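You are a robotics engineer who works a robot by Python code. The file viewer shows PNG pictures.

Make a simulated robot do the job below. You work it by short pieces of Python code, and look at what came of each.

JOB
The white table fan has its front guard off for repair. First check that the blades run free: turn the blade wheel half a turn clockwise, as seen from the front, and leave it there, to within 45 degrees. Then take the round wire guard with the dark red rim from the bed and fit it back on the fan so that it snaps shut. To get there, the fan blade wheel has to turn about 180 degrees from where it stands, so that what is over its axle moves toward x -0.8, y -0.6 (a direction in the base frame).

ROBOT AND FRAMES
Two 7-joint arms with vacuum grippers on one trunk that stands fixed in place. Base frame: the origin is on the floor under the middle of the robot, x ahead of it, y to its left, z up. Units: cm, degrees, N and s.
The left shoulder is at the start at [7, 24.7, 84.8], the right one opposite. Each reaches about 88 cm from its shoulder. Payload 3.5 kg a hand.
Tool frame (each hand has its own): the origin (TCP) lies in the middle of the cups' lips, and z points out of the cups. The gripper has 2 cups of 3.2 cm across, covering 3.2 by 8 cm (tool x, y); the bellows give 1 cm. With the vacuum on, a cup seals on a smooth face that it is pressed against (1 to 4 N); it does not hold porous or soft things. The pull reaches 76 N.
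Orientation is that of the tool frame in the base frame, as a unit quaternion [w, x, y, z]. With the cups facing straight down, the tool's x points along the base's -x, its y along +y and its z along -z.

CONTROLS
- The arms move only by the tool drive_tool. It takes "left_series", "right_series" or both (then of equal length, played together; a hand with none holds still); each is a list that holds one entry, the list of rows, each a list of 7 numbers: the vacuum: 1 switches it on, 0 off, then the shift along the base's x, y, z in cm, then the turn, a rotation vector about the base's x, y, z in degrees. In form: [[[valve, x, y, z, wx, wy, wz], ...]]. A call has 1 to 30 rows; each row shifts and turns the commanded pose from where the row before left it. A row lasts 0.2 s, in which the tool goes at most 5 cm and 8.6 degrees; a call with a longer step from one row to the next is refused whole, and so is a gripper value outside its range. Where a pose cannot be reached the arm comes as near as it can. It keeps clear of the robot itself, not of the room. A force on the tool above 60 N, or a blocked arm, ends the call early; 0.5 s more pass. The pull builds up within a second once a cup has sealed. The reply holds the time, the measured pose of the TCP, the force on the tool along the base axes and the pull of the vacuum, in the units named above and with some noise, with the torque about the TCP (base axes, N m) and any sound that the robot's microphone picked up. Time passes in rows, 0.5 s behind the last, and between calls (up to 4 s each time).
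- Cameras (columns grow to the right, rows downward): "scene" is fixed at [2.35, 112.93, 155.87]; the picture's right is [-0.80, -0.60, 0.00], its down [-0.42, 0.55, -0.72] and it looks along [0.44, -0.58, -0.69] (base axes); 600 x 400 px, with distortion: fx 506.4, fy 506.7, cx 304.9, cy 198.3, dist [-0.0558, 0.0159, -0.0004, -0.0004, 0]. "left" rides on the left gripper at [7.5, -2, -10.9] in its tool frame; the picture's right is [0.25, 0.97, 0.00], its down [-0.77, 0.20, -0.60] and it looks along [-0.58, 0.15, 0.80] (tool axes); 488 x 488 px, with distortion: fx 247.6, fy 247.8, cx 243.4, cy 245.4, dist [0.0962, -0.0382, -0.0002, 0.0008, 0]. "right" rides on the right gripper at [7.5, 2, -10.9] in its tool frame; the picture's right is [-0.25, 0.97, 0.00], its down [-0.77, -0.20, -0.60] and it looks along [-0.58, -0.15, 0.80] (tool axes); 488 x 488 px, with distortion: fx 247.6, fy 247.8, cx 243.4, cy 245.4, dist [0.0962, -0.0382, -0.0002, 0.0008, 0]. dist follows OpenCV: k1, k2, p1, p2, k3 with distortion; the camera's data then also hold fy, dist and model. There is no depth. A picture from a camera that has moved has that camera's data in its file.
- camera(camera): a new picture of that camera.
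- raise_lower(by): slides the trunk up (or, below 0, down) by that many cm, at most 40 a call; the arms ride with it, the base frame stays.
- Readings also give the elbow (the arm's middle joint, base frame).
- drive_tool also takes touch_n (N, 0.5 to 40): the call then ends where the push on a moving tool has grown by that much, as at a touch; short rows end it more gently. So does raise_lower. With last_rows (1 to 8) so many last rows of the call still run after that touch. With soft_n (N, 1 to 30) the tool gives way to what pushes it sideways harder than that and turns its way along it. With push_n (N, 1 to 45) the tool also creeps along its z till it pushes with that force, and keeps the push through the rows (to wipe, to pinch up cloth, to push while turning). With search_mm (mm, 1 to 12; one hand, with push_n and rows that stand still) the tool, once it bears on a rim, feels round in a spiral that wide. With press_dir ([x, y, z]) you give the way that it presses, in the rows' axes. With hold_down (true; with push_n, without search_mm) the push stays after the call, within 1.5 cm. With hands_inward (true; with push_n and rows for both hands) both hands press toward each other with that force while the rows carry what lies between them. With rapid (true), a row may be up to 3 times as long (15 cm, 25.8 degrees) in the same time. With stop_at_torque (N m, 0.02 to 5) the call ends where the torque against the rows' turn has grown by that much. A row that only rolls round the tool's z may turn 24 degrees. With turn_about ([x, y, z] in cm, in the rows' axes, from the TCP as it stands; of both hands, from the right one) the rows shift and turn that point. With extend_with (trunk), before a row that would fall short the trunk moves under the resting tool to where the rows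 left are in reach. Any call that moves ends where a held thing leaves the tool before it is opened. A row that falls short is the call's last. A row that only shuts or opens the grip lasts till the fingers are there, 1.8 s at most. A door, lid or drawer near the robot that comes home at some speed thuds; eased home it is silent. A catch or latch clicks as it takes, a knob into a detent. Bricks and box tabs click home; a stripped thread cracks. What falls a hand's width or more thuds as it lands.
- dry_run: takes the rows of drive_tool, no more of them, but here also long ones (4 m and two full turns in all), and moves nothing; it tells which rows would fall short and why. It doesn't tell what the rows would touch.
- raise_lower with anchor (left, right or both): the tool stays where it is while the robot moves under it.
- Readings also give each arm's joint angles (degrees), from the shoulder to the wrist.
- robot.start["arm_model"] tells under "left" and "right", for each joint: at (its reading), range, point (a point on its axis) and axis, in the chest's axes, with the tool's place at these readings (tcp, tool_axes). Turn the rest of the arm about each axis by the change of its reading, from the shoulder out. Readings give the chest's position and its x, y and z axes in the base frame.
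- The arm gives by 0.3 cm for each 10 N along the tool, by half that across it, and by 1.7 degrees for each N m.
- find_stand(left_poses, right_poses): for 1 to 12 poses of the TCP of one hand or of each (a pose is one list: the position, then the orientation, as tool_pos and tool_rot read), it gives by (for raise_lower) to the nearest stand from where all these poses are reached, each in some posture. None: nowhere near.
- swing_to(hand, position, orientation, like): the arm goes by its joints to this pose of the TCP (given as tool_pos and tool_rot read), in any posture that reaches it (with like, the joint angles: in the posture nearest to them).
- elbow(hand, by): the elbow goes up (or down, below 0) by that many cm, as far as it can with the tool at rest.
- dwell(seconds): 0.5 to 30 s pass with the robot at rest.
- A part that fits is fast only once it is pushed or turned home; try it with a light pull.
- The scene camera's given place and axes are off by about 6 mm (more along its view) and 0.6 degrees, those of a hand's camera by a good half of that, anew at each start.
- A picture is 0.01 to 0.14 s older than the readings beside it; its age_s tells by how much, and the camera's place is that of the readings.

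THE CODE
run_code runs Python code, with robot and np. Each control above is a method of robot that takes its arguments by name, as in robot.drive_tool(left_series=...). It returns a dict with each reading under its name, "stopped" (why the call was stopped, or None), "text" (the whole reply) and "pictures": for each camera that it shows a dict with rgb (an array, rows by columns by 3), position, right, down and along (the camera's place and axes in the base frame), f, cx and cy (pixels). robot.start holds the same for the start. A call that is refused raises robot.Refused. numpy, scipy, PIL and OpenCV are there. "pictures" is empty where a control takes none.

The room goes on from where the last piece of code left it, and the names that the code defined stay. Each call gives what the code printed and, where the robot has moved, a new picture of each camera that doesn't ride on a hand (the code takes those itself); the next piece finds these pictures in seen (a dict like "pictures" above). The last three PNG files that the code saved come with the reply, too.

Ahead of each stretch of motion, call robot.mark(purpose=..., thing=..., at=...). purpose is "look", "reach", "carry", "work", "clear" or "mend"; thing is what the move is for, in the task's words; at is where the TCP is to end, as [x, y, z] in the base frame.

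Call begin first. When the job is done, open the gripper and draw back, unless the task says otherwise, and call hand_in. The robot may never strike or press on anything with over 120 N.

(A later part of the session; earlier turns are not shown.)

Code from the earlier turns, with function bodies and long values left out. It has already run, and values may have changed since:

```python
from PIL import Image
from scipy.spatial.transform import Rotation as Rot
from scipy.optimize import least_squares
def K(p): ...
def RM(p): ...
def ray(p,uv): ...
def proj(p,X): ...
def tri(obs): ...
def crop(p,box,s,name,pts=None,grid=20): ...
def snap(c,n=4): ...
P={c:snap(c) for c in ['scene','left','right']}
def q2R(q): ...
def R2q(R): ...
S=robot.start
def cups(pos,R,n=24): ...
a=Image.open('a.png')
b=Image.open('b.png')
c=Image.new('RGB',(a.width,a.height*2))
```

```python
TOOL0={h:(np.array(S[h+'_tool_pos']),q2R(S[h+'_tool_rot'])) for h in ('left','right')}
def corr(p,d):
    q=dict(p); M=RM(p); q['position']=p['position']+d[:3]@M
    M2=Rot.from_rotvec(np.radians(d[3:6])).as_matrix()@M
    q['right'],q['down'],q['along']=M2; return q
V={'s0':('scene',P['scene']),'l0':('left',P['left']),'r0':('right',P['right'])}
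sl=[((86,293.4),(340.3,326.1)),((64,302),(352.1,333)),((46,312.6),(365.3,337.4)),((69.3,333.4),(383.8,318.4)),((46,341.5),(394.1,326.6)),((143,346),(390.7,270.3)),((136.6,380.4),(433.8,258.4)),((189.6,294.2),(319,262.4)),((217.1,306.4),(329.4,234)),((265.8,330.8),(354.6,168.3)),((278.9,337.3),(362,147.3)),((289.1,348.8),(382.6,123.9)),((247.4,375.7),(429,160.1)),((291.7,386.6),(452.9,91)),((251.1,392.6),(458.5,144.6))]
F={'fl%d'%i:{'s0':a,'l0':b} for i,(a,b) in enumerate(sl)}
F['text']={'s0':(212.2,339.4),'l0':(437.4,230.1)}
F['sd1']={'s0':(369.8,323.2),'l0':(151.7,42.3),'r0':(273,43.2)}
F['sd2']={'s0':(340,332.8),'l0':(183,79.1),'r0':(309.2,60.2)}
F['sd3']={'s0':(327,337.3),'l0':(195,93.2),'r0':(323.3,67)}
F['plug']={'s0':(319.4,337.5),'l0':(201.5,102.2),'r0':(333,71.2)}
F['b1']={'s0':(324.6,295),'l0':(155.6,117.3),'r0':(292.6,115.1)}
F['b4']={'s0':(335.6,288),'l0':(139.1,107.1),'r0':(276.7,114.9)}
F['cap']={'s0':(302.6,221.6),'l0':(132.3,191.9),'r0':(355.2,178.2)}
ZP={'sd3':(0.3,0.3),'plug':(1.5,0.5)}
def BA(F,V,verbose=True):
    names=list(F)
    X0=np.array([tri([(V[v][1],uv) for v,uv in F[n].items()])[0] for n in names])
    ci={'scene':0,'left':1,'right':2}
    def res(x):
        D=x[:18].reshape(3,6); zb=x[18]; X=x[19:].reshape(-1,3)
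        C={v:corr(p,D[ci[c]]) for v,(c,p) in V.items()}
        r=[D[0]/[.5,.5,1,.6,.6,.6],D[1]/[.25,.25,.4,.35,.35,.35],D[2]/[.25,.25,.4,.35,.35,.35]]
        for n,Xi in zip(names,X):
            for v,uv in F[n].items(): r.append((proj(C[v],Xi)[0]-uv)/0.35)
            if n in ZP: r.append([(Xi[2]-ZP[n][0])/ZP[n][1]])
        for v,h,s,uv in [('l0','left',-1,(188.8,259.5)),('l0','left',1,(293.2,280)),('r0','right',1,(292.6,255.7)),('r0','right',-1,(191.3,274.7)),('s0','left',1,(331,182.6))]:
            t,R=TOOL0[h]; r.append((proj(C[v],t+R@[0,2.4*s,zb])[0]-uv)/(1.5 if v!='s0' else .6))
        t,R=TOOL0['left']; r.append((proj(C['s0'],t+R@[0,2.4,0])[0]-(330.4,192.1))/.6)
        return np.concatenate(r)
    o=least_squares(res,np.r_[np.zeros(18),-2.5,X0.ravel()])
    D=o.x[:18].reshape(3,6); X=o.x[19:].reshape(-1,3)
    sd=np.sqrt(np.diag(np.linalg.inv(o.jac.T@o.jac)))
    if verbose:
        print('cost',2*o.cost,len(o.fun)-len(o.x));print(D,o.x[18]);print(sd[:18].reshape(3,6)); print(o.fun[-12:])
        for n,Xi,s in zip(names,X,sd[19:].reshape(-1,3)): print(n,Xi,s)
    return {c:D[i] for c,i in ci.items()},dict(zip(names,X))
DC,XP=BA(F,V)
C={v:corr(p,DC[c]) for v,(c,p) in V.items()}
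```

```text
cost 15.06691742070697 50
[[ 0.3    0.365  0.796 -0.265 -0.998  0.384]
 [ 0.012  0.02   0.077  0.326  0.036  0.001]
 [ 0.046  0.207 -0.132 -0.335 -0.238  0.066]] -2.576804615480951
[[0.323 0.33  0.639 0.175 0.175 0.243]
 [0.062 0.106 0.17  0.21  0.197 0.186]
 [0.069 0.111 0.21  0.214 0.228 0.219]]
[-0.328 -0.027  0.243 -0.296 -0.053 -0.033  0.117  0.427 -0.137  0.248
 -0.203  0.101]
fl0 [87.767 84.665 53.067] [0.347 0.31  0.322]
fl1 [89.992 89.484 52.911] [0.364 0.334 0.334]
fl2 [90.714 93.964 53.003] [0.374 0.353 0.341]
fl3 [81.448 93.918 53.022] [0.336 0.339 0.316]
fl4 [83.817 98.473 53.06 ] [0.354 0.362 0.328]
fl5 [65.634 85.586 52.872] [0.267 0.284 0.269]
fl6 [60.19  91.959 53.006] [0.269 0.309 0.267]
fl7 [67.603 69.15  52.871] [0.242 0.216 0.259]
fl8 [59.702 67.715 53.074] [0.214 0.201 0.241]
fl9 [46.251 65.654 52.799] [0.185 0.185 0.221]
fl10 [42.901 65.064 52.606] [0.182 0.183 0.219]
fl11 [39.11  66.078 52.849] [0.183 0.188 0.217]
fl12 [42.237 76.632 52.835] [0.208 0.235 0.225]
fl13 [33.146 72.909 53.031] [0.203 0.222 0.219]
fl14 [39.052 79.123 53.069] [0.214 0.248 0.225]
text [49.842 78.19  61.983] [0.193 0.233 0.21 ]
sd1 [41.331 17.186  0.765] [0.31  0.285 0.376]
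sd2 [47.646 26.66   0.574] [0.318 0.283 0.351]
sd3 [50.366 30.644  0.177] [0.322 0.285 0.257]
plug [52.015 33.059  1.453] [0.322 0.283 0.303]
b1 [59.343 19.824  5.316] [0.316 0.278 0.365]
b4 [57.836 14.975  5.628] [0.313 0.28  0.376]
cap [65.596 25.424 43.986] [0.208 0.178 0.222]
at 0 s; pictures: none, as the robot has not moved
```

```python
from scipy.ndimage import map_coordinates, gaussian_filter
def uncrop(pts,o,s): return np.array(pts)/s+np.array(o)-.5
rimp={'s0':uncrop([(400,75),(300,92),(200,145),(130,215),(85,300),(72,390),(85,480),(130,565),(200,640),(300,690),(420,708),(600,670),(690,590),(745,490),(763,400),(745,290),(700,210)],(220,135),5),
'l0':uncrop([(10,280),(100,190),(200,140),(320,123),(450,147),(560,192),(880,520),(915,610),(932,680),(820,1055),(700,1130),(560,1158),(400,1130),(250,1060),(100,925),(10,785)],(0,60),5),
'r0':uncrop([(530,312),(620,400),(715,530),(850,785),(890,910),(898,1010),(870,1110),(780,1146),(690,1122),(600,1068),(490,965)],(220,60),5)}
def frame(az,el):
    az,el=np.radians([az,el]); n=np.array([np.cos(az)*np.cos(el),np.sin(az)*np.cos(el),np.sin(el)])
    r=np.array([-np.sin(az),np.cos(az),0]); u=np.cross(n,r); return n,r,u
def circ(c,n,R,N=360):
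    n=np.array(n,float)/np.linalg.norm(n); a=np.cross([0,0,1],n) if abs(n[2])<.9 else np.cross([0,1,0],n); a/=np.linalg.norm(a); b=np.cross(n,a)
    t=np.linspace(0,2*np.pi,N,endpoint=False); return c+R*(np.outer(np.cos(t),a)+np.outer(np.sin(t),b))
def cdist(p,X,pts):
    U=proj(p,X); out=[]
    ok=((X-p['position'])@p['along'])/np.linalg.norm(X-p['position'],axis=1)>0.5
    for q in pts:
        dd=((U-q)**2).sum(1); dd[~ok]=1e12
        i=np.argmin(dd); t=U[(i+1)%len(U)]-U[i-1]; t/=np.linalg.norm(t); e=q-U[i]; out.append(t[0]*e[1]-t[1]*e[0])
    return np.array(out)
def fitrim(rimp,x0):
    f=lambda x:np.concatenate([cdist(C[v],circ(x[:3],frame(x[3],x[4])[0],x[5],720),rimp[v]) for v in rimp])
    o=least_squares(f,x0,loss='soft_l1',f_scale=.5); return o
o=fitrim(rimp,[68,21,41,127,25,21]); print(o.x,np.std(o.fun)); print(o.fun)
RIM=o.x
X=circ(RIM[:3],frame(*RIM[3:5])[0],RIM[5],90)
n,r_,u_=frame(*RIM[3:5]); print(n,r_,u_, (XP['cap']-RIM[:3])@np.array([n,r_,u_]).T)
crop(C['s0'],(220,135,400,335),5,'a.png',pts=[proj(C['s0'],X)])
crop(C['l0'],(0,60,210,310),5,'b.png',pts=[proj(C['l0'],X)])
crop(C['r0'],(220,60,420,310),5,'c.png',pts=[proj(C['r0'],X)])
```

```text
[ 67.671  22.766  42.702 126.283  19.681  21.605] 0.6023349172788858
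[ 0.976  0.971  0.262 -0.153 -0.284 -0.778 -0.583 -0.743  0.23   0.285
  0.322  2.038  0.757  0.047  0.306  0.554  0.651 -0.306 -0.379  0.118
  0.363 -0.426 -0.542  0.174  0.117  0.112 -1.034 -0.658  0.177 -0.254
  0.052 -0.475 -1.063 -0.25   0.095 -0.643 -0.268  0.536  0.491  1.173
  0.438  0.341  0.449  0.011]
[-0.557  0.759  0.337] [-0.806 -0.592  0.   ] [ 0.199 -0.271  0.942] [3.606 0.1   0.073]
at 0 s; pictures: a.png, b.png, c.png
```

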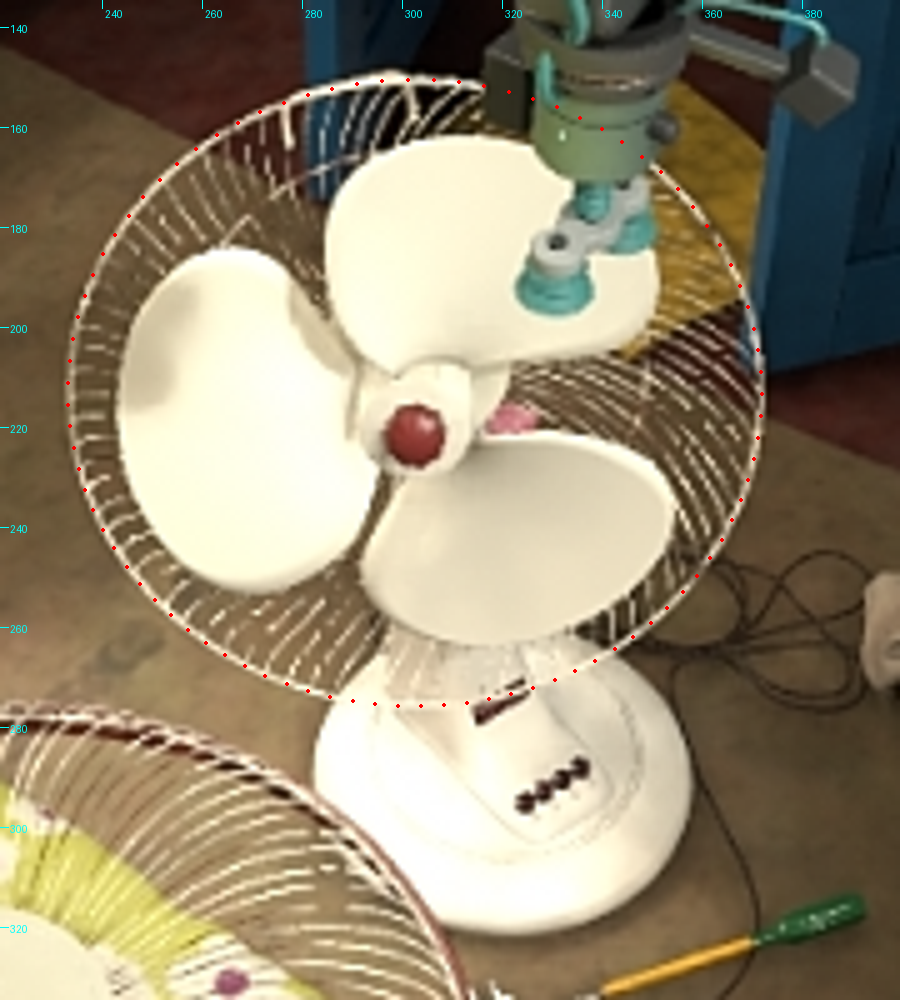

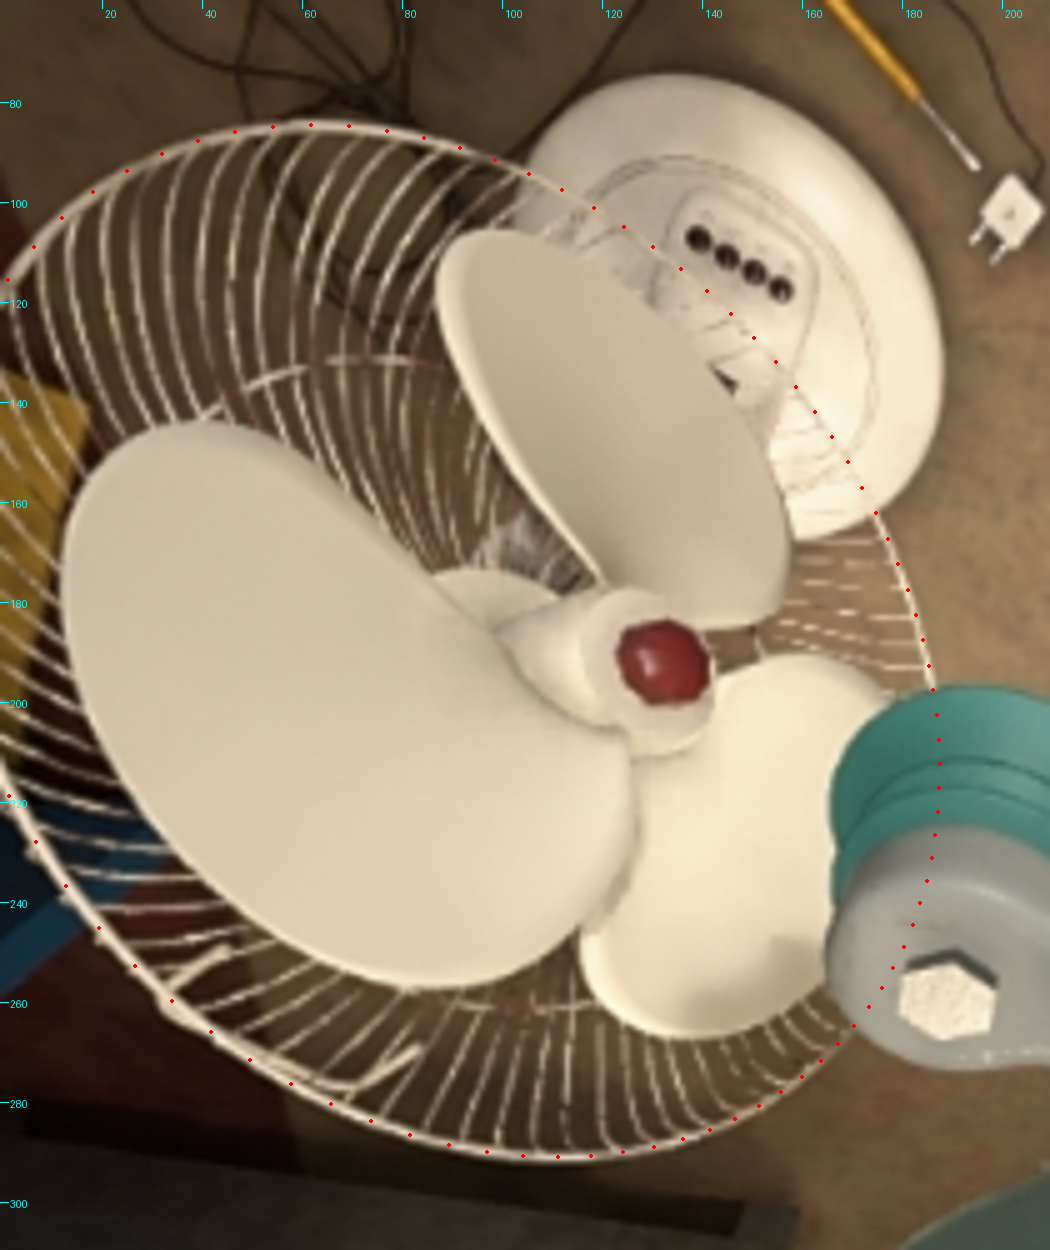

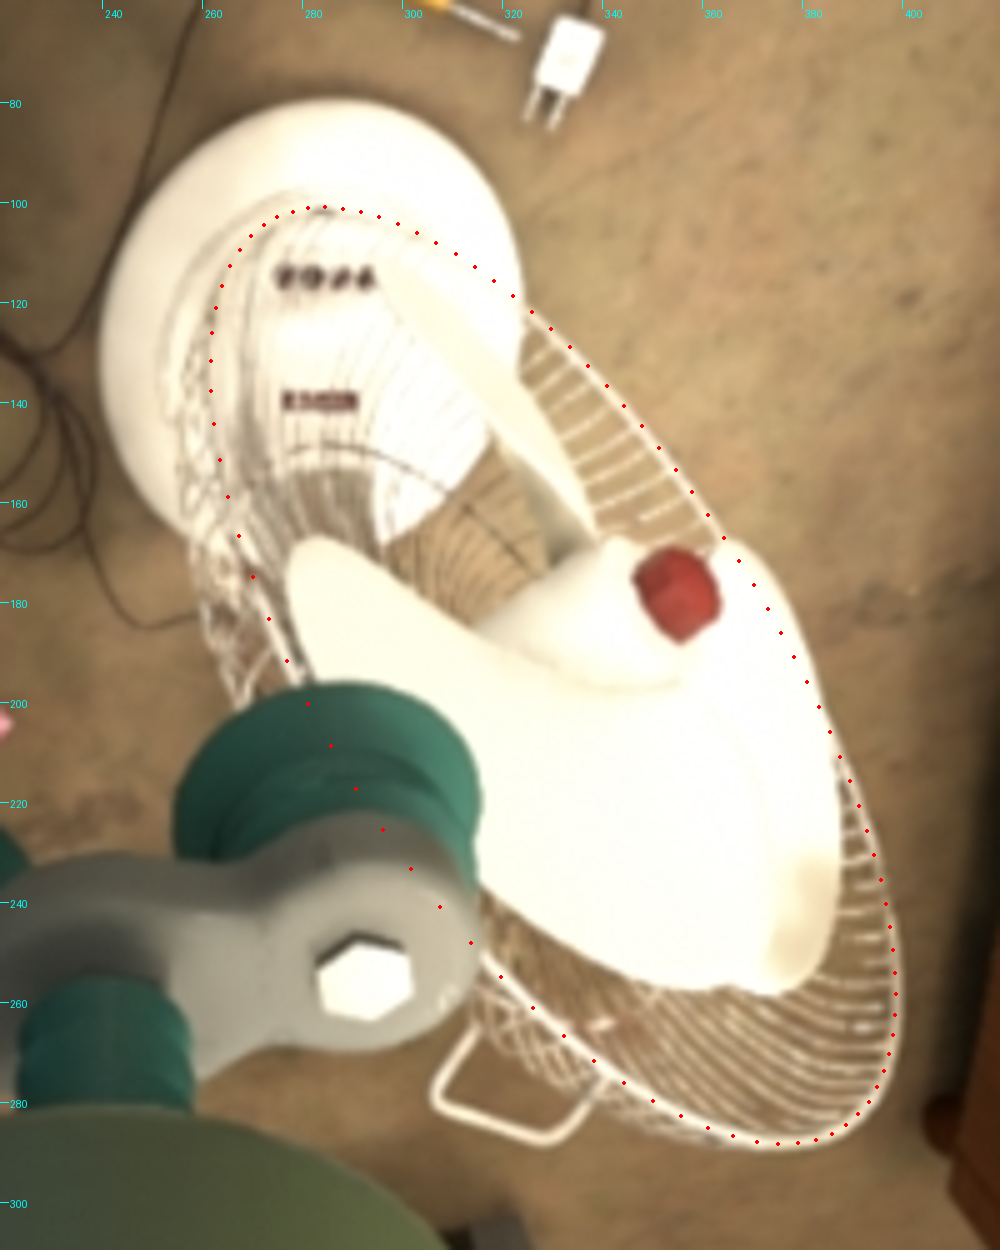

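```python
gw={'s0':uncrop([(74,690),(68,560),(90,440),(150,325),(250,222),(350,158),(450,115),(600,92),(750,108),(860,150),(950,215),(1020,305),(1065,410),(1078,520),(1055,630),(1025,690)],(100,260),5),
'l0':uncrop([(830,105),(700,120),(560,168),(420,238),(300,333),(200,430),(120,545),(68,650),(52,740)],(278,30),4)}
gp={'s0':uncrop([(410,430),(430,355),(490,300),(575,280),(660,300),(705,345),(717,400),(695,475),(630,532),(550,550),(470,530),(425,485)],(100,260),5),
'l0':uncrop([(448,825),(475,750),(540,690),(620,655),(710,641),(785,660),(822,722),(795,800),(720,865),(640,900),(550,914),(480,890)],(278,30),4)}
def fith(pts,x0):
    f=lambda x:np.concatenate([cdist(C[v],circ(x[:3],[x[3],x[4],1],x[5],720),pts[v]) for v in pts])
    return least_squares(f,x0,loss='soft_l1',f_scale=.5)
o1=fith(gw,[50,78,55,0,0,21.6]);o2=fith(gp,[50,78,61,0,0,6.5]);print(o1.x,np.std(o1.fun),o2.x,np.std(o2.fun))
GW,GP=o1.x,o2.x
X=circ(GW[:3],[*GW[3:5],1],GW[5],120);X2=circ(GP[:3],[*GP[3:5],1],GP[5],40)
X3=circ(GW[:3]-[0,0,1.2],[*GW[3:5],1],GW[5]+.5,120)
crop(C['s0'],(100,260,340,400),5,'a.png',grid=10,pts=[proj(C['s0'],X),proj(C['s0'],X2),proj(C['s0'],X3)])
crop(C['l0'],(278,30,488,310),5,'b.png',grid=10,pts=[proj(C['l0'],X),proj(C['l0'],X2),proj(C['l0'],X3)])
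```

```text
[49.883 78.323 55.321 -0.004 -0.028 21.565] 0.4518939058870935 [49.897 78.157 61.088 -0.011 -0.032  6.391] 0.42768067280639893
at 0 s; pictures: a.png, b.png
```

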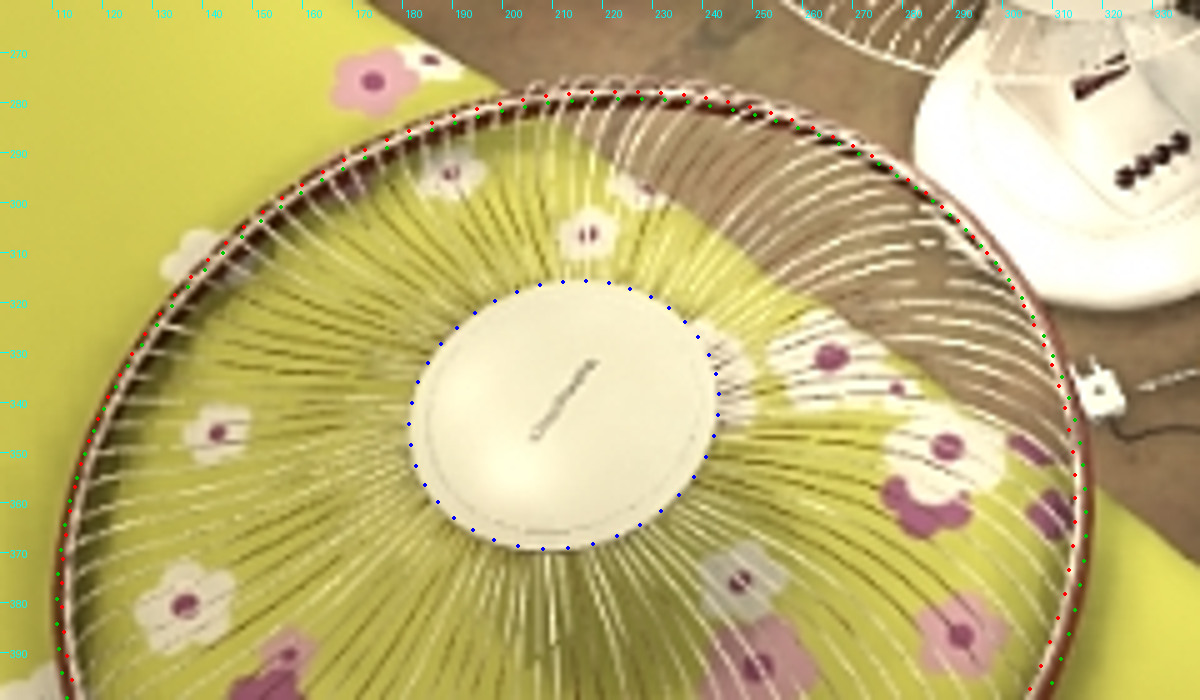

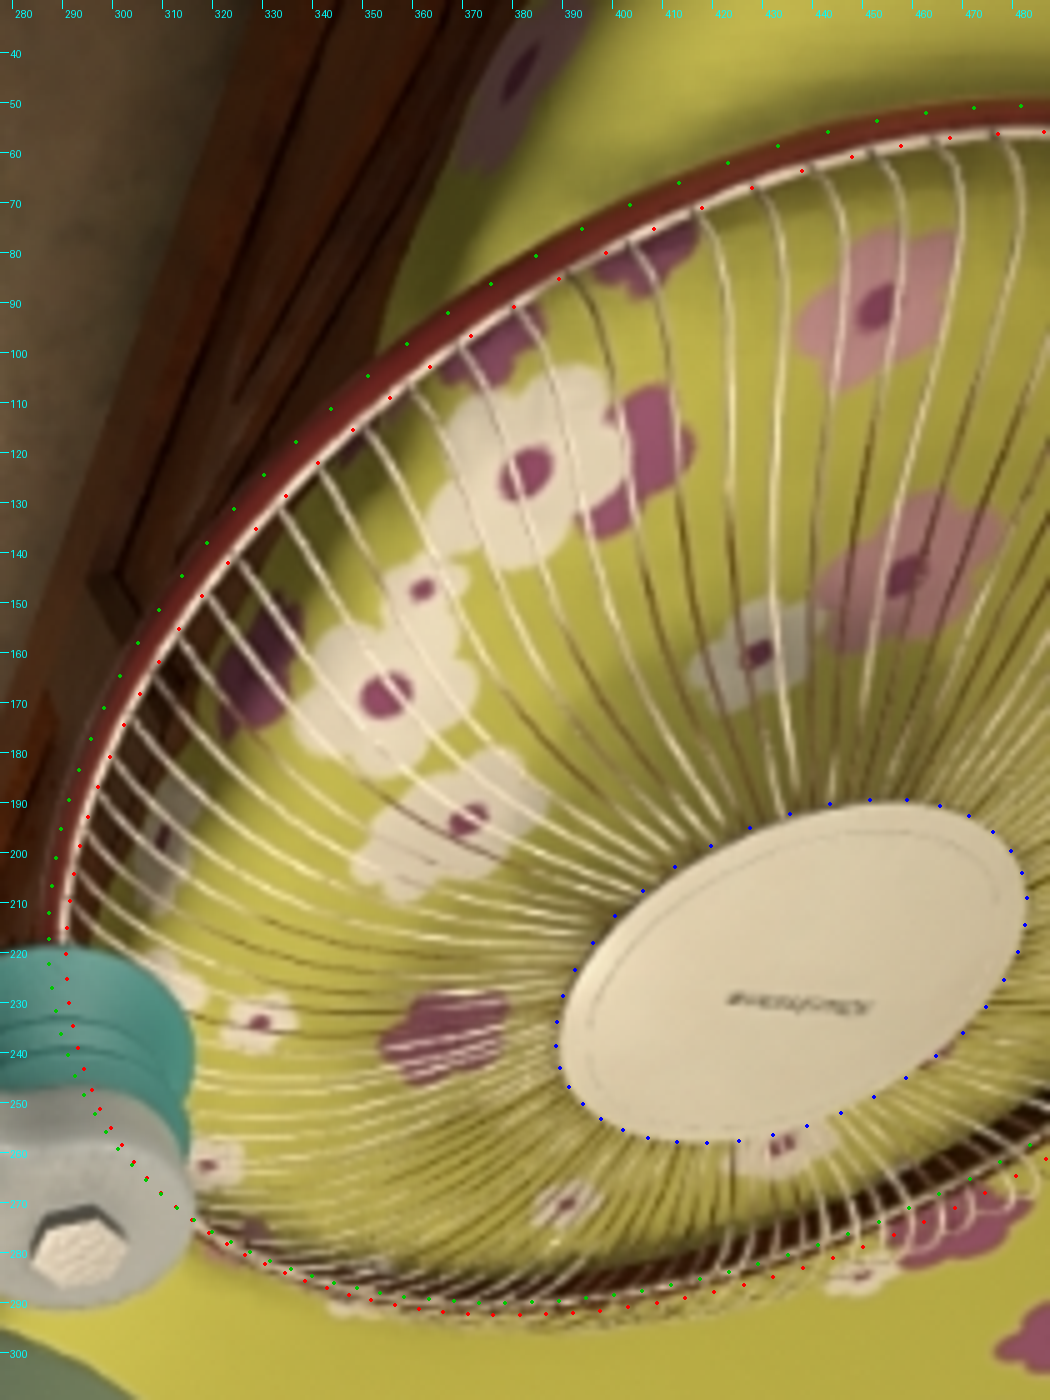

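```python
c0=RIM[:3].copy()
BO=[('s0',30,uncrop([(400,375),(360,345),(332,300),(325,245),(335,195),(370,158),(420,140),(470,135),(525,143),(657,260),(658,300),(640,332),(600,350),(540,358),(480,367)],(220,135),5)),
('s0',270,uncrop([(355,370),(325,320),(295,275),(265,253),(230,248),(180,265),(145,305),(123,360),(120,420),(130,480),(160,535),(205,577),(255,591),(305,577),(350,540),(372,500),(380,470)],(220,135),5)),
('s0',150,uncrop([(480,437),(540,431),(600,440),(650,463),(676,510),(662,560),(620,605),(560,635),(500,645),(440,638),(390,615),(363,575),(372,530),(398,487)],(220,135),5)),
('l0',30,uncrop([(500,632),(430,572),(350,500),(280,443),(200,420),(130,440),(80,490),(62,570),(72,680),(110,780),(170,860),(250,925),(340,970),(430,988),(520,970),(585,925),(630,860),(638,800),(625,738)],(0,60),5)),
('l0',150,uncrop([(600,588),(540,510),(480,420),(445,345),(437,285),(455,243),(495,230),(560,245),(640,295),(710,375),(765,470),(790,560),(780,610),(745,627),(705,628)],(0,60),5)),
('l0',270,uncrop([(720,680),(760,662),(810,655),(860,672),(885,695),(820,995),(770,1025),(700,1039),(640,1027),(597,992),(581,940)],(0,60),5)),
('r0',30,uncrop([(480,625),(400,580),(345,542),(315,535),(290,555),(288,600),(310,675),(490,895),(560,945),(640,980),(700,990)],(220,60),5))]
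def er(a): a=np.radians(a); return np.cos(a)*u_+np.sin(a)*r_
def et(a): return er(a+90)
def blade(x,N=240):
    t=np.linspace(0,2*np.pi,N,endpoint=False)
    B=np.c_[np.ones(N),np.cos(t),np.sin(t),np.cos(2*t),np.sin(2*t),np.cos(3*t),np.sin(3*t),np.cos(4*t),np.sin(4*t)]
    rr=B@x[:9]; h=B[:,:7]@x[9:16]
    return np.c_[10+rr*np.cos(t),rr*np.sin(t),h]
def bw(L,a): return c0+L@np.array([er(a),et(a),n])
f=lambda x:np.concatenate([cdist(C[v],bw(blade(x),a),pts) for v,a,pts in BO]+[x[12:]*.5])
x0=np.zeros(16);x0[0]=8;x0[11]=-3
o=least_squares(f,x0,loss='soft_l1');BL=o.x;print(o.x,np.std(o.fun))
L=blade(BL,36)
for s,t,h in L: print('s %.1f t %.1f h %.1f  rho %.1f ang %.0f'%(s,t,h,np.hypot(s,t),30+np.degrees(np.arctan2(t,s))))
L=blade(BL,72)
for v,box,nm in [('s0',(220,135,400,335),'a'),('l0',(0,60,210,310),'b'),('r0',(220,60,420,310),'c')]:
    crop(C[v],box,4,nm+'.png',pts=[proj(C[v],bw(L,a)) for a in (30,150,270)])
```

```text
[ 9.086  1.058 -1.241 -1.236  0.521 -0.358 -0.128  0.283 -0.03   0.033
 -0.822 -2.573 -0.004  0.793  0.109 -0.249] 0.5759864066523216
s 18.8 t 0.0 h -0.7  rho 18.8 ang 30
s 18.6 t 1.5 h -1.0  rho 18.7 ang 35
s 18.2 t 3.0 h -1.3  rho 18.5 ang 39
s 17.7 t 4.5 h -1.5  rho 18.3 ang 44
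s 17.0 t 5.9 h -1.7  rho 18.0 ang 49
s 16.1 t 7.3 h -1.9  rho 17.7 ang 54
s 14.9 t 8.5 h -2.0  rho 17.2 ang 60
s 13.4 t 9.4 h -2.1  rho 16.4 ang 65
s 11.7 t 9.8 h -2.2  rho 15.3 ang 70
s 10.0 t 9.5 h -2.3  rho 13.8 ang 74
s 8.5 t 8.7 h -2.4  rho 12.1 ang 76
s 7.3 t 7.5 h -2.4  rho 10.4 ang 76
s 6.4 t 6.2 h -2.4  rho 8.9 ang 74
s 5.8 t 5.0 h -2.2  rho 7.7 ang 71
s 5.2 t 4.0 h -1.9  rho 6.6 ang 67
s 4.6 t 3.1 h -1.5  rho 5.6 ang 64
s 3.9 t 2.2 h -0.9  rho 4.5 ang 60
s 3.1 t 1.2 h -0.1  rho 3.4 ang 51
s 2.6 t 0.0 h 0.7  rho 2.6 ang 30
s 2.3 t -1.4 h 1.6  rho 2.6 ang -1
s 2.3 t -2.8 h 2.4  rho 3.6 ang -21
s 2.6 t -4.3 h 3.0  rho 5.0 ang -29
s 3.1 t -5.8 h 3.4  rho 6.6 ang -32
s 3.8 t -7.3 h 3.5  rho 8.3 ang -32
s 4.9 t -8.9 h 3.5  rho 10.1 ang -31
s 6.3 t -10.2 h 3.2  rho 12.0 ang -28
s 8.0 t -11.2 h 2.8  rho 13.8 ang -24
s 10.0 t -11.7 h 2.4  rho 15.4 ang -20
s 12.0 t -11.6 h 1.9  rho 16.7 ang -14
s 13.9 t -10.8 h 1.4  rho 17.6 ang -8
s 15.5 t -9.6 h 1.1  rho 18.2 ang -2
s 16.8 t -8.1 h 0.7  rho 18.6 ang 4
s 17.7 t -6.4 h 0.4  rho 18.8 ang 10
s 18.3 t -4.8 h 0.2  rho 18.9 ang 15
s 18.7 t -3.2 h -0.1  rho 18.9 ang 20
s 18.9 t -1.6 h -0.4  rho 18.9 ang 25
at 0 s; pictures: a.png, b.png, c.png
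```

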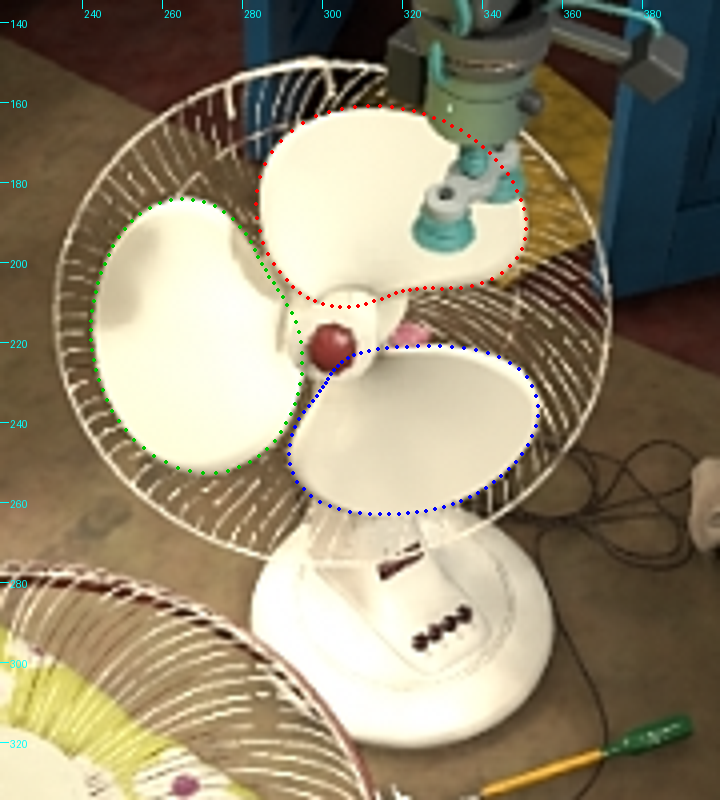

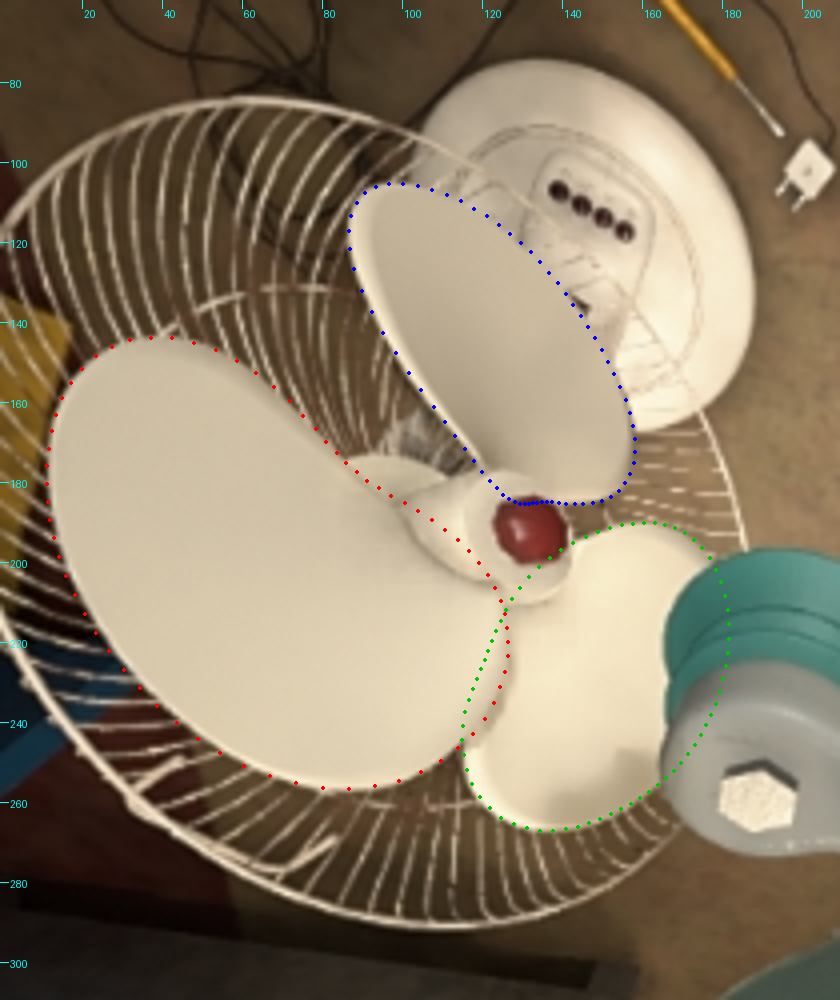

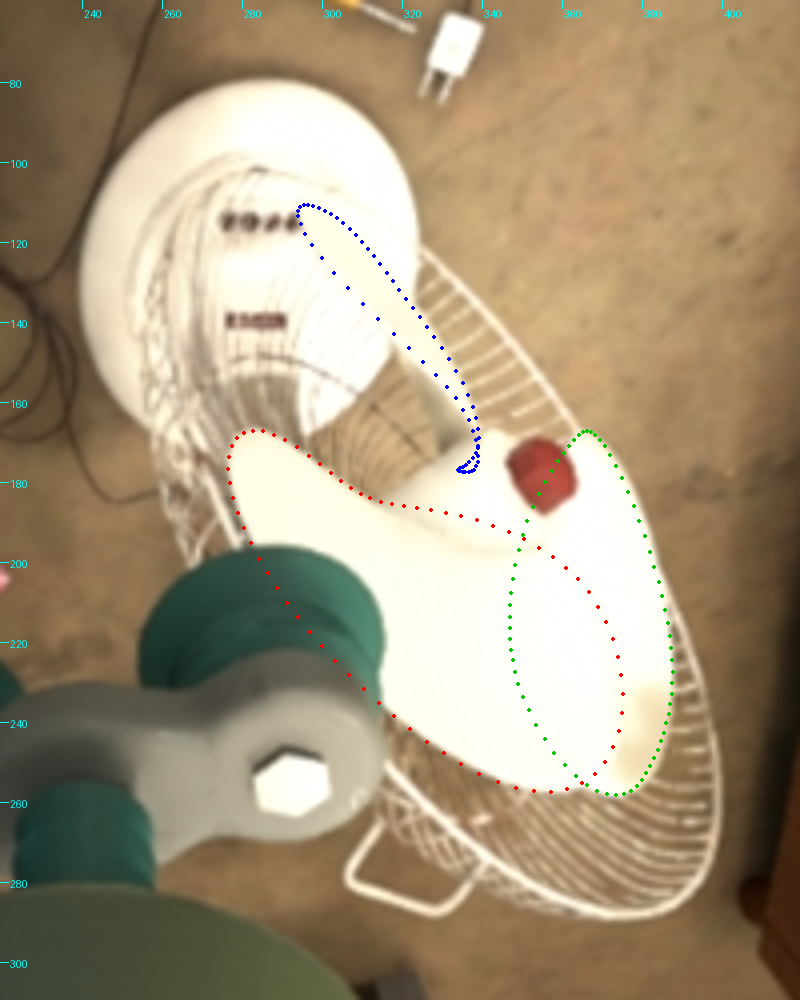

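```python
AM=robot.start['arm_model']
def fk(h,q,chest=np.array([0.02,0.04,84.82])):
    m=AM[h]; R=np.eye(3); t=np.zeros(3); pts=[]
    for i in range(7):
        p=np.array(m['point'][i]); a=np.array(m['axis'][i]); pts.append(R@p+t+chest)
        Ri=Rot.from_rotvec(a/np.linalg.norm(a)*np.radians(q[i]-m['at'][i])).as_matrix()
        t=t+R@(p-Ri@p); R=R@Ri
    return R@np.array(m['tcp'])+t+chest, R@np.array(m['tool_axes']).T, np.array(pts)
def ik(h,pos,R,q0,chest=np.array([0.02,0.04,84.82]),w=.002):
    rg=np.array(AM[h]['range'])
    def f(q):
        p,Rq,_=fk(h,q,chest); return np.r_[p-pos,30*Rot.from_matrix(Rq@R.T).as_rotvec(),w*(q-q0),.05*((q-rg.mean(1))/(rg[:,1]-rg[:,0])*2)**3]
    o=least_squares(f,np.clip(q0,rg[:,0]+.1,rg[:,1]-.1),bounds=(rg[:,0],rg[:,1])); return o.x,np.linalg.norm(o.fun[:6])
def Rfan(ay):
    y=er(ay); z=-n; return np.c_[np.cross(y,z),y,z]
def sweep(th,h=1.3,rho=10): return c0+rho*er(th)+h*n, Rfan(th+180)
def pose(p,R): return [float(v) for v in list(p)+list(R2q(R))]
def rows_from(poses,p0,R0,valve):
    out=[]
    for p,R in poses:
        out.append([valve]+[float(v) for v in p-p0]+[float(v) for v in np.degrees(Rot.from_matrix(R@R0.T).as_rotvec())]); p0,R0=p,R
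    return out
ps=[sweep(-48,9)]+[sweep(t) for t in (-48,-10,30,70,110,140)]+[sweep(140,10)]
print(robot.find_stand(left_poses=[pose(*p) for p in ps])['text'])
print(robot.dry_run(left_series=[rows_from(ps,*TOOL0['left'],0)])['text'])
for dz in (0,-10,-20):
    q=np.array(S['left_joint angles']); ch=np.array([0.02,0.04,84.82+dz]); print(dz)
    for p,R in ps+[(np.array([49.9,78.2,62]),TOOL0['left'][1]),(c0+20*n,Rfan(216)),(c0+6*n,Rfan(216))]:
        q,e=ik('left',p,R,q,ch); print(p.round(1),q.round(0),round(e,2),fk('left',q,ch)[2][3].round(0),fk('left',q,ch)[2][5].round(0))
```

```text
by: -20.0
every row is in reach
0
[70.  32.2 52. ] [ 82.  38.  29.  51. -54. -26.  72.] 0.0 [35. 46. 78.] [59. 47. 58.]
[74.3 26.3 49.4] [ 72.  29.  41.  35. -48. -30.  73.] 0.0 [37. 40. 73.] [64. 41. 56.]
[70.3 22.1 52.4] [ 89.  30.  21.  64. -50. -11.  32.] 0.0 [39. 41. 81.] [60. 37. 59.]
[64.6 18.4 51.3] [ 94.  26.  10.  80. -57.   3. -14.] 0.0 [40. 40. 84.] [54. 33. 58.]
[60.1 17.3 46.4] [ 88.  22.   5.  82. -64.  11. -59.] 0.0 [40. 38. 81.] [49. 32. 53.]
[58.7 19.1 39.9] [ 77.  19.   1.  68. -70.  13. -95.] 0.0 [39. 36. 74.] [48. 34. 46.]
[60.2 22.  35.9] [  66.   19.   -0.   48.  -72.   12. -114.] 0.0 [37. 36. 68.] [50. 36. 42.]
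[55.4 28.6 38.9] [  72.   28.   -3.   62.  -80.    8. -125.] 0.0 [36. 41. 72.] [45. 43. 45.]
[49.9 78.2 62. ] [105.  51. -13.  26.  -4. -73. -48.] 0.0 [29. 53. 88.] [50. 78. 81.]
[56.5 37.9 49.4] [ 86.  59.  29.  79. -47. -28. -37.] 0.0 [27. 54. 81.] [46. 52. 56.]
[64.3 27.3 44.7] [ 74.  42.  39.  65. -44. -21. -32.] 0.0 [33. 47. 75.] [54. 42. 51.]
-10
[70.  32.2 52. ] [102.  39.  13.  66. -55. -21.  76.] 0.0 [35. 47. 78.] [59. 47. 58.]
[74.3 26.3 49.4] [ 94.  31.  21.  55. -51. -19.  79.] 0.0 [38. 42. 74.] [64. 41. 56.]
[70.3 22.1 52.4] [107.  27.   7.  75. -54.  -6.  39.] 0.0 [39. 40. 81.] [60. 37. 59.]
[64.6 18.4 51.3] [111.  22.  -0.  91. -60.   6.  -8.] 0.0 [39. 38. 84.] [54. 33. 58.]
[60.1 17.3 46.4] [105.  19.  -3.  97. -66.  13. -57.] 0.0 [40. 37. 81.] [49. 32. 53.]
[58.7 19.1 39.9] [ 94.  20.  -5.  89. -72.  14. -99.] 0.0 [41. 37. 74.] [48. 34. 46.]
[60.2 22.  35.9] [  86.   21.   -5.   75.  -74.   12. -123.] 0.0 [40. 38. 70.] [50. 36. 42.]
[55.4 28.6 38.9] [  92.   31.   -9.   85.  -78.    4. -132.] 0.0 [38. 43. 73.] [45. 43. 45.]
[49.9 78.2 62. ] [116.  48. -20.  24.  -1. -83. -51.] 0.01 [29. 52. 82.] [50. 78. 81.]
[56.5 37.9 49.4] [113.  65.  16.  93. -34. -29. -39.] 0.0 [23. 57. 78.] [46. 52. 56.]
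[64.3 27.3 44.7] [ 94.  47.  30.  82. -38. -17. -32.] 0.0 [33. 50. 74.] [54. 42. 51.]
-20
[70.  32.2 52. ] [118.  39.   7.  73. -52. -23.  80.] 0.0 [33. 47. 75.] [59. 47. 58.]
[74.3 26.3 49.4] [109.  32.  14.  65. -49. -20.  83.] 0.0 [37. 43. 72.] [64. 41. 56.]
[70.3 22.1 52.4] [121.  26.   3.  82. -52.  -8.  44.] 0.0 [36. 40. 79.] [60. 37. 59.]
[64.6 18.4 51.3] [126.  21.  -4.  98. -57.   3.  -2.] 0.0 [36. 37. 82.] [54. 33. 58.]
[60.1 17.3 46.4] [122.  19.  -7. 106. -63.  10. -52.] 0.0 [37. 37. 80.] [49. 32. 53.]
[58.7 19.1 39.9] [111.  20.  -8. 103. -69.  11. -98.] 0.0 [39. 38. 74.] [48. 34. 46.]
[60.2 22.  35.9] [ 104.   22.   -8.   92.  -71.    9. -125.] 0.0 [40. 39. 70.] [50. 36. 42.]
[55.4 28.6 38.9] [ 111.   32.  -15.  101.  -73.   -1. -133.] 0.0 [36. 44. 73.] [45. 43. 45.]
[49.9 78.2 62. ] [118.  48. -21.  10.  -0. -97. -51.] 0.95 [29. 52. 73.] [49. 77. 81.]
[56.5 37.9 49.4] [139.  68.   7. 101. -21. -32. -36.] 0.0 [18. 58. 73.] [46. 52. 56.]
[64.3 27.3 44.7] [113.  50.  24.  93. -31. -17. -29.] 0.0 [30. 51. 71.] [54. 42. 51.]
at 0 s; pictures: scene
```

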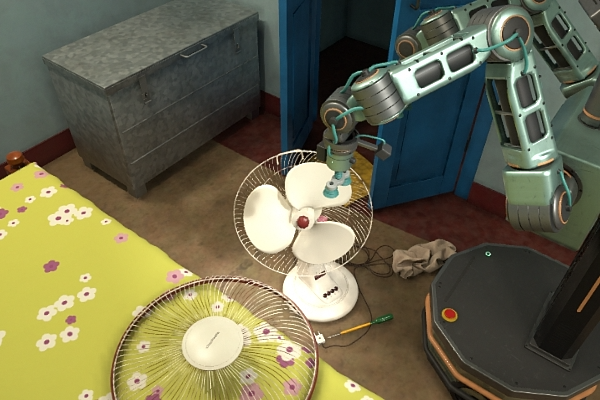

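```python
from scipy.spatial.transform import Slerp
def ease(N,a=.25):
    t=(np.arange(N)+.5)/N; v=np.minimum(1,np.minimum(t,1-t)/a); v=np.sin(v*np.pi/2); return np.cumsum(v)/v.sum()
def bez(pts,s):
    pts=[np.array(p,float) for p in pts]
    while len(pts)>1: pts=[a*(1-s)+b*s for a,b in zip(pts,pts[1:])]
    return pts[0]
def slerp(Ra,Rb,s): return Rot.from_rotvec(s*Rot.from_matrix(Rb@Ra.T).as_rotvec()).as_matrix()@Ra
def mx(rows): r=np.array(rows); return len(r),np.linalg.norm(r[:,1:4],axis=1).max().round(2),np.linalg.norm(r[:,4:],axis=1).max().round(2)
def cur(r,h='left'): return np.array(r[h+'_tool_pos']),q2R(r[h+'_tool_rot'])
def infan(p): return (np.array(p)-c0)@np.array([r_,u_,n]).T
p0,R0=TOOL0['left']
# whole-job reach check
Rpick=R0
allp=[sweep(-48,7.5)]+[sweep(t) for t in (-48,-10,30,70,110,140)]+[sweep(138,8),(np.array([50,45,68.]),slerp(sweep(138)[1],Rpick,.6)),(np.array([49.9,78.2,68]),Rpick),(np.array([49.9,78.2,61.5]),Rpick),(np.array([49.9,76,72]),Rpick),(c0+22*n+[0,0,18],slerp(Rpick,Rfan(216),.7)),(c0+16*n,Rfan(216)),(c0+6*n,Rfan(216))]
print(robot.dry_run(left_series=[rows_from(allp,p0,R0,0)])['text'])
p1,R1=sweep(-48,7.5)
path=[(bez([p0,p1+8*n+[0,0,6],p1],s),slerp(R0,R1,s)) for s in ease(18)]
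rows=rows_from(path,p0,R0,0); print(mx(rows))
d=robot.dry_run(left_series=[rows])['text']; print(d)
if 'every row' in d and mx(rows)[2]<8.6:
    robot.mark(purpose='reach',thing='fan blade wheel',at=[float(v) for v in p1])
    r=robot.drive_tool(left_series=[rows]); print(r['text']); CMD=(p1,R1); print(p1,R2q(R1))
    for c,k in (('scene','s1'),('left','l1'),('right','r1')):
        V[k]=(c,snap(c)); C[k]=corr(V[k][1],DC[c])
    X=circ(c0,n,RIM[5],90)
    crop(C['l1'],(0,0,488,488),2,'a.png',pts=[proj(C['l1'],bw(L,a)) for a in (30,150,270)])
    crop(C['r1'],(220,60,488,320),4,'b.png',pts=[proj(C['r1'],cups(*cur(r)))])
```

```text
every row is in reach
(18, np.float64(4.1), np.float64(7.13))
every row is in reach
time_s: 4.1
left_tool_pos: [70.92, 31.03, 51.54]
left_tool_rot: [-0.058, -0.548, 0.607, -0.572]
left_ft_force: [0.8, 0.1, 0.4]
left_ft_torque: [0.01, 0.0, -0.01]
left_pull: 0.1
left_joint angles: [79.2, 38.8, 37.3, 50.5, -46.9, -29.3, 66.7]
left_elbow: [34.86, 45.56, 77.3]
right_tool_pos: [48.09, 6.5, 81.58]
right_tool_rot: [0.0, 0.001, 1.0, 0.0]
right_ft_force: [0.3, -0.1, 0.2]
right_ft_torque: [-0.01, 0.02, 0.01]
right_pull: 0.0
right_joint angles: [137.7, -8.4, 64.4, 80.6, 64.6, -51.8, 0.0]
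right_elbow: [31.6, -16.58, 109.61]
left joints allow a turn about the tool's z of: [290.0, -190.0]
trunk travel left (down, up): [-34.4, 49.6]
chest position: [0.02, 0.04, 84.82]
chest axes: [[1.0, 0.0, -0.0002], [0.0, 1.0, -0.0001], [0.0002, 0.0001, 1.0]]
[70.816 31.04  51.529] [np.float64(-0.058780937039170755), np.float64(-0.548545654214769), np.float64(0.6062091915225036), np.float64(-0.572846299452585)]
at 4 s; pictures: scene, a.png, b.png
```

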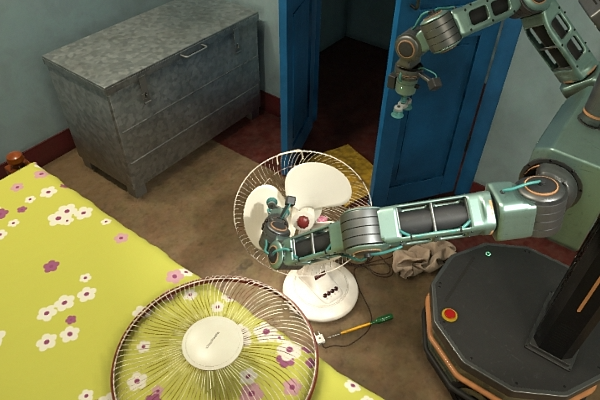

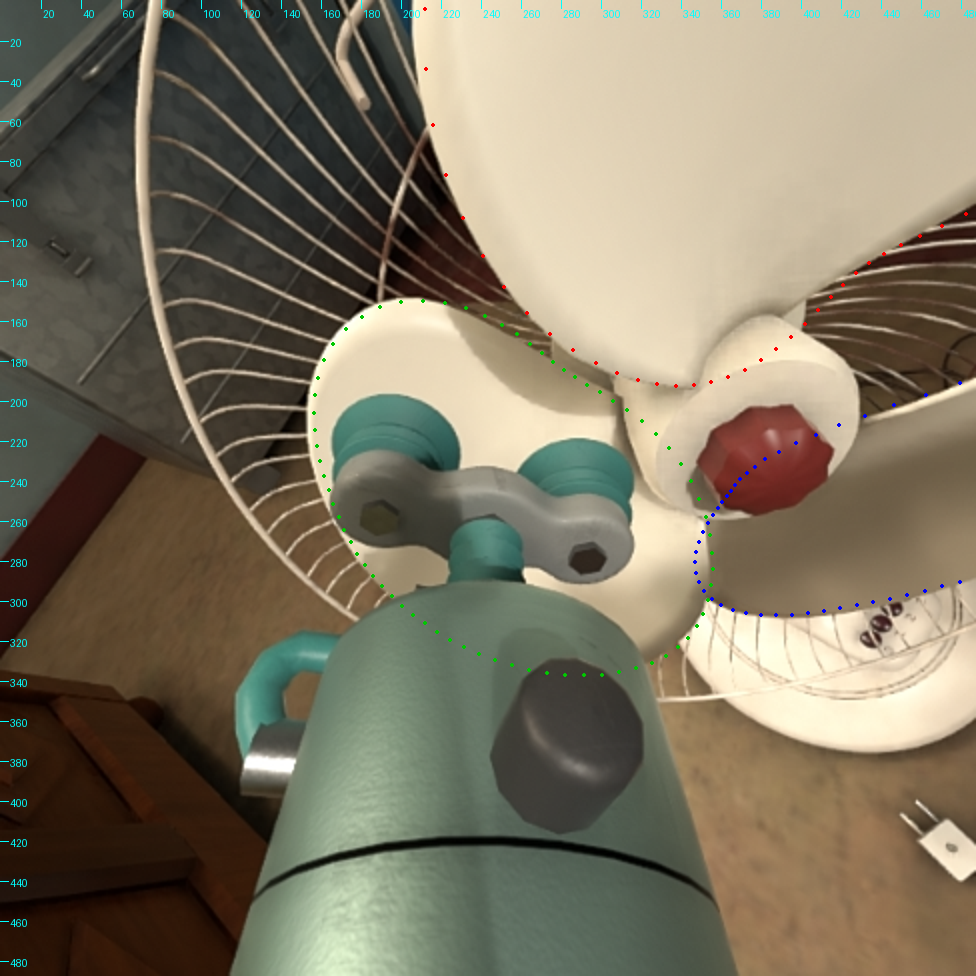

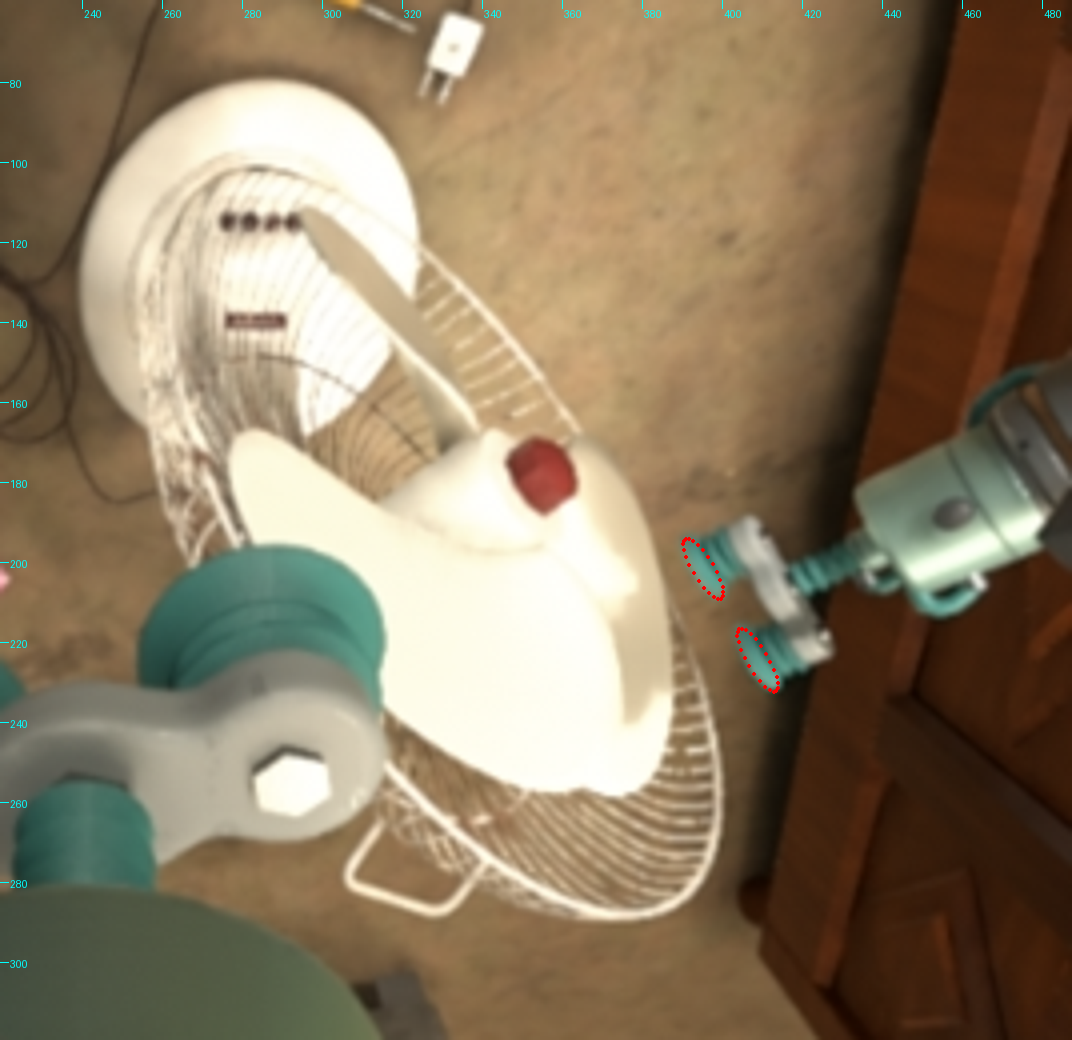

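```python
seq=[(-49,6.3),(-50,5),(-50.5,3.7),(-50.5,2.5),(-49.5,1.6),(-47,1.3),(-44,1.3),(-41,1.3),(-38,1.3),(-35,1.3),(-32,1.3),(-29,1.3)]
path=[sweep(t,h) for t,h in seq]
rows=rows_from(path,*CMD,0); print(mx(rows))
robot.mark(purpose='work',thing='fan blade wheel',at=[float(v) for v in sweep(135)[0]])
r=robot.drive_tool(left_series=[rows],touch_n=6); print(r['text']); CMD=path[-1]; print(CMD[0])
for c,k in (('scene','s2'),('left','l2'),('right','r2')):
    V[k]=(c,snap(c)); C[k]=corr(V[k][1],DC[c])
crop(C['l2'],(0,0,488,488),2,'a.png',pts=[proj(C['l2'],bw(L,a+15)) for a in (30,150,270)])
crop(C['r2'],(220,60,488,320),4,'b.png',pts=[proj(C['r2'],bw(L,a+15)) for a in (30,150,270)]+[proj(C['r2'],X)])
```

```text
(12, np.float64(1.31), np.float64(3.0))
time_s: 8.4
left_tool_pos: [72.59, 24.6, 51.21]
left_tool_rot: [0.038, -0.442, 0.688, -0.574]
left_ft_force: [0.2, 0.9, 0.3]
left_ft_torque: [0.01, 0.04, 0.01]
left_pull: 0.1
left_joint angles: [81.8, 31.1, 30.8, 52.0, -47.5, -19.8, 51.3]
left_elbow: [37.58, 41.94, 77.75]
right_tool_pos: [48.08, 6.51, 81.57]
right_tool_rot: [0.0, 0.001, 1.0, 0.0]
right_ft_force: [-0.2, 0.0, -1.2]
right_ft_torque: [0.02, 0.01, -0.02]
right_pull: 0.1
right_joint angles: [137.7, -8.5, 64.4, 80.6, 64.6, -51.8, 0.0]
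right_elbow: [31.6, -16.58, 109.61]
left joints allow a turn about the tool's z of: [360.0, -200.0]
trunk travel left (down, up): [-34.4, 49.6]
chest position: [0.02, 0.05, 84.82]
chest axes: [[1.0, 0.0, -0.0001], [0.0, 1.0, -0.0002], [0.0001, 0.0002, 1.0]]
[72.598 24.247 51.375]
at 8 s; pictures: scene, a.png, b.png
```

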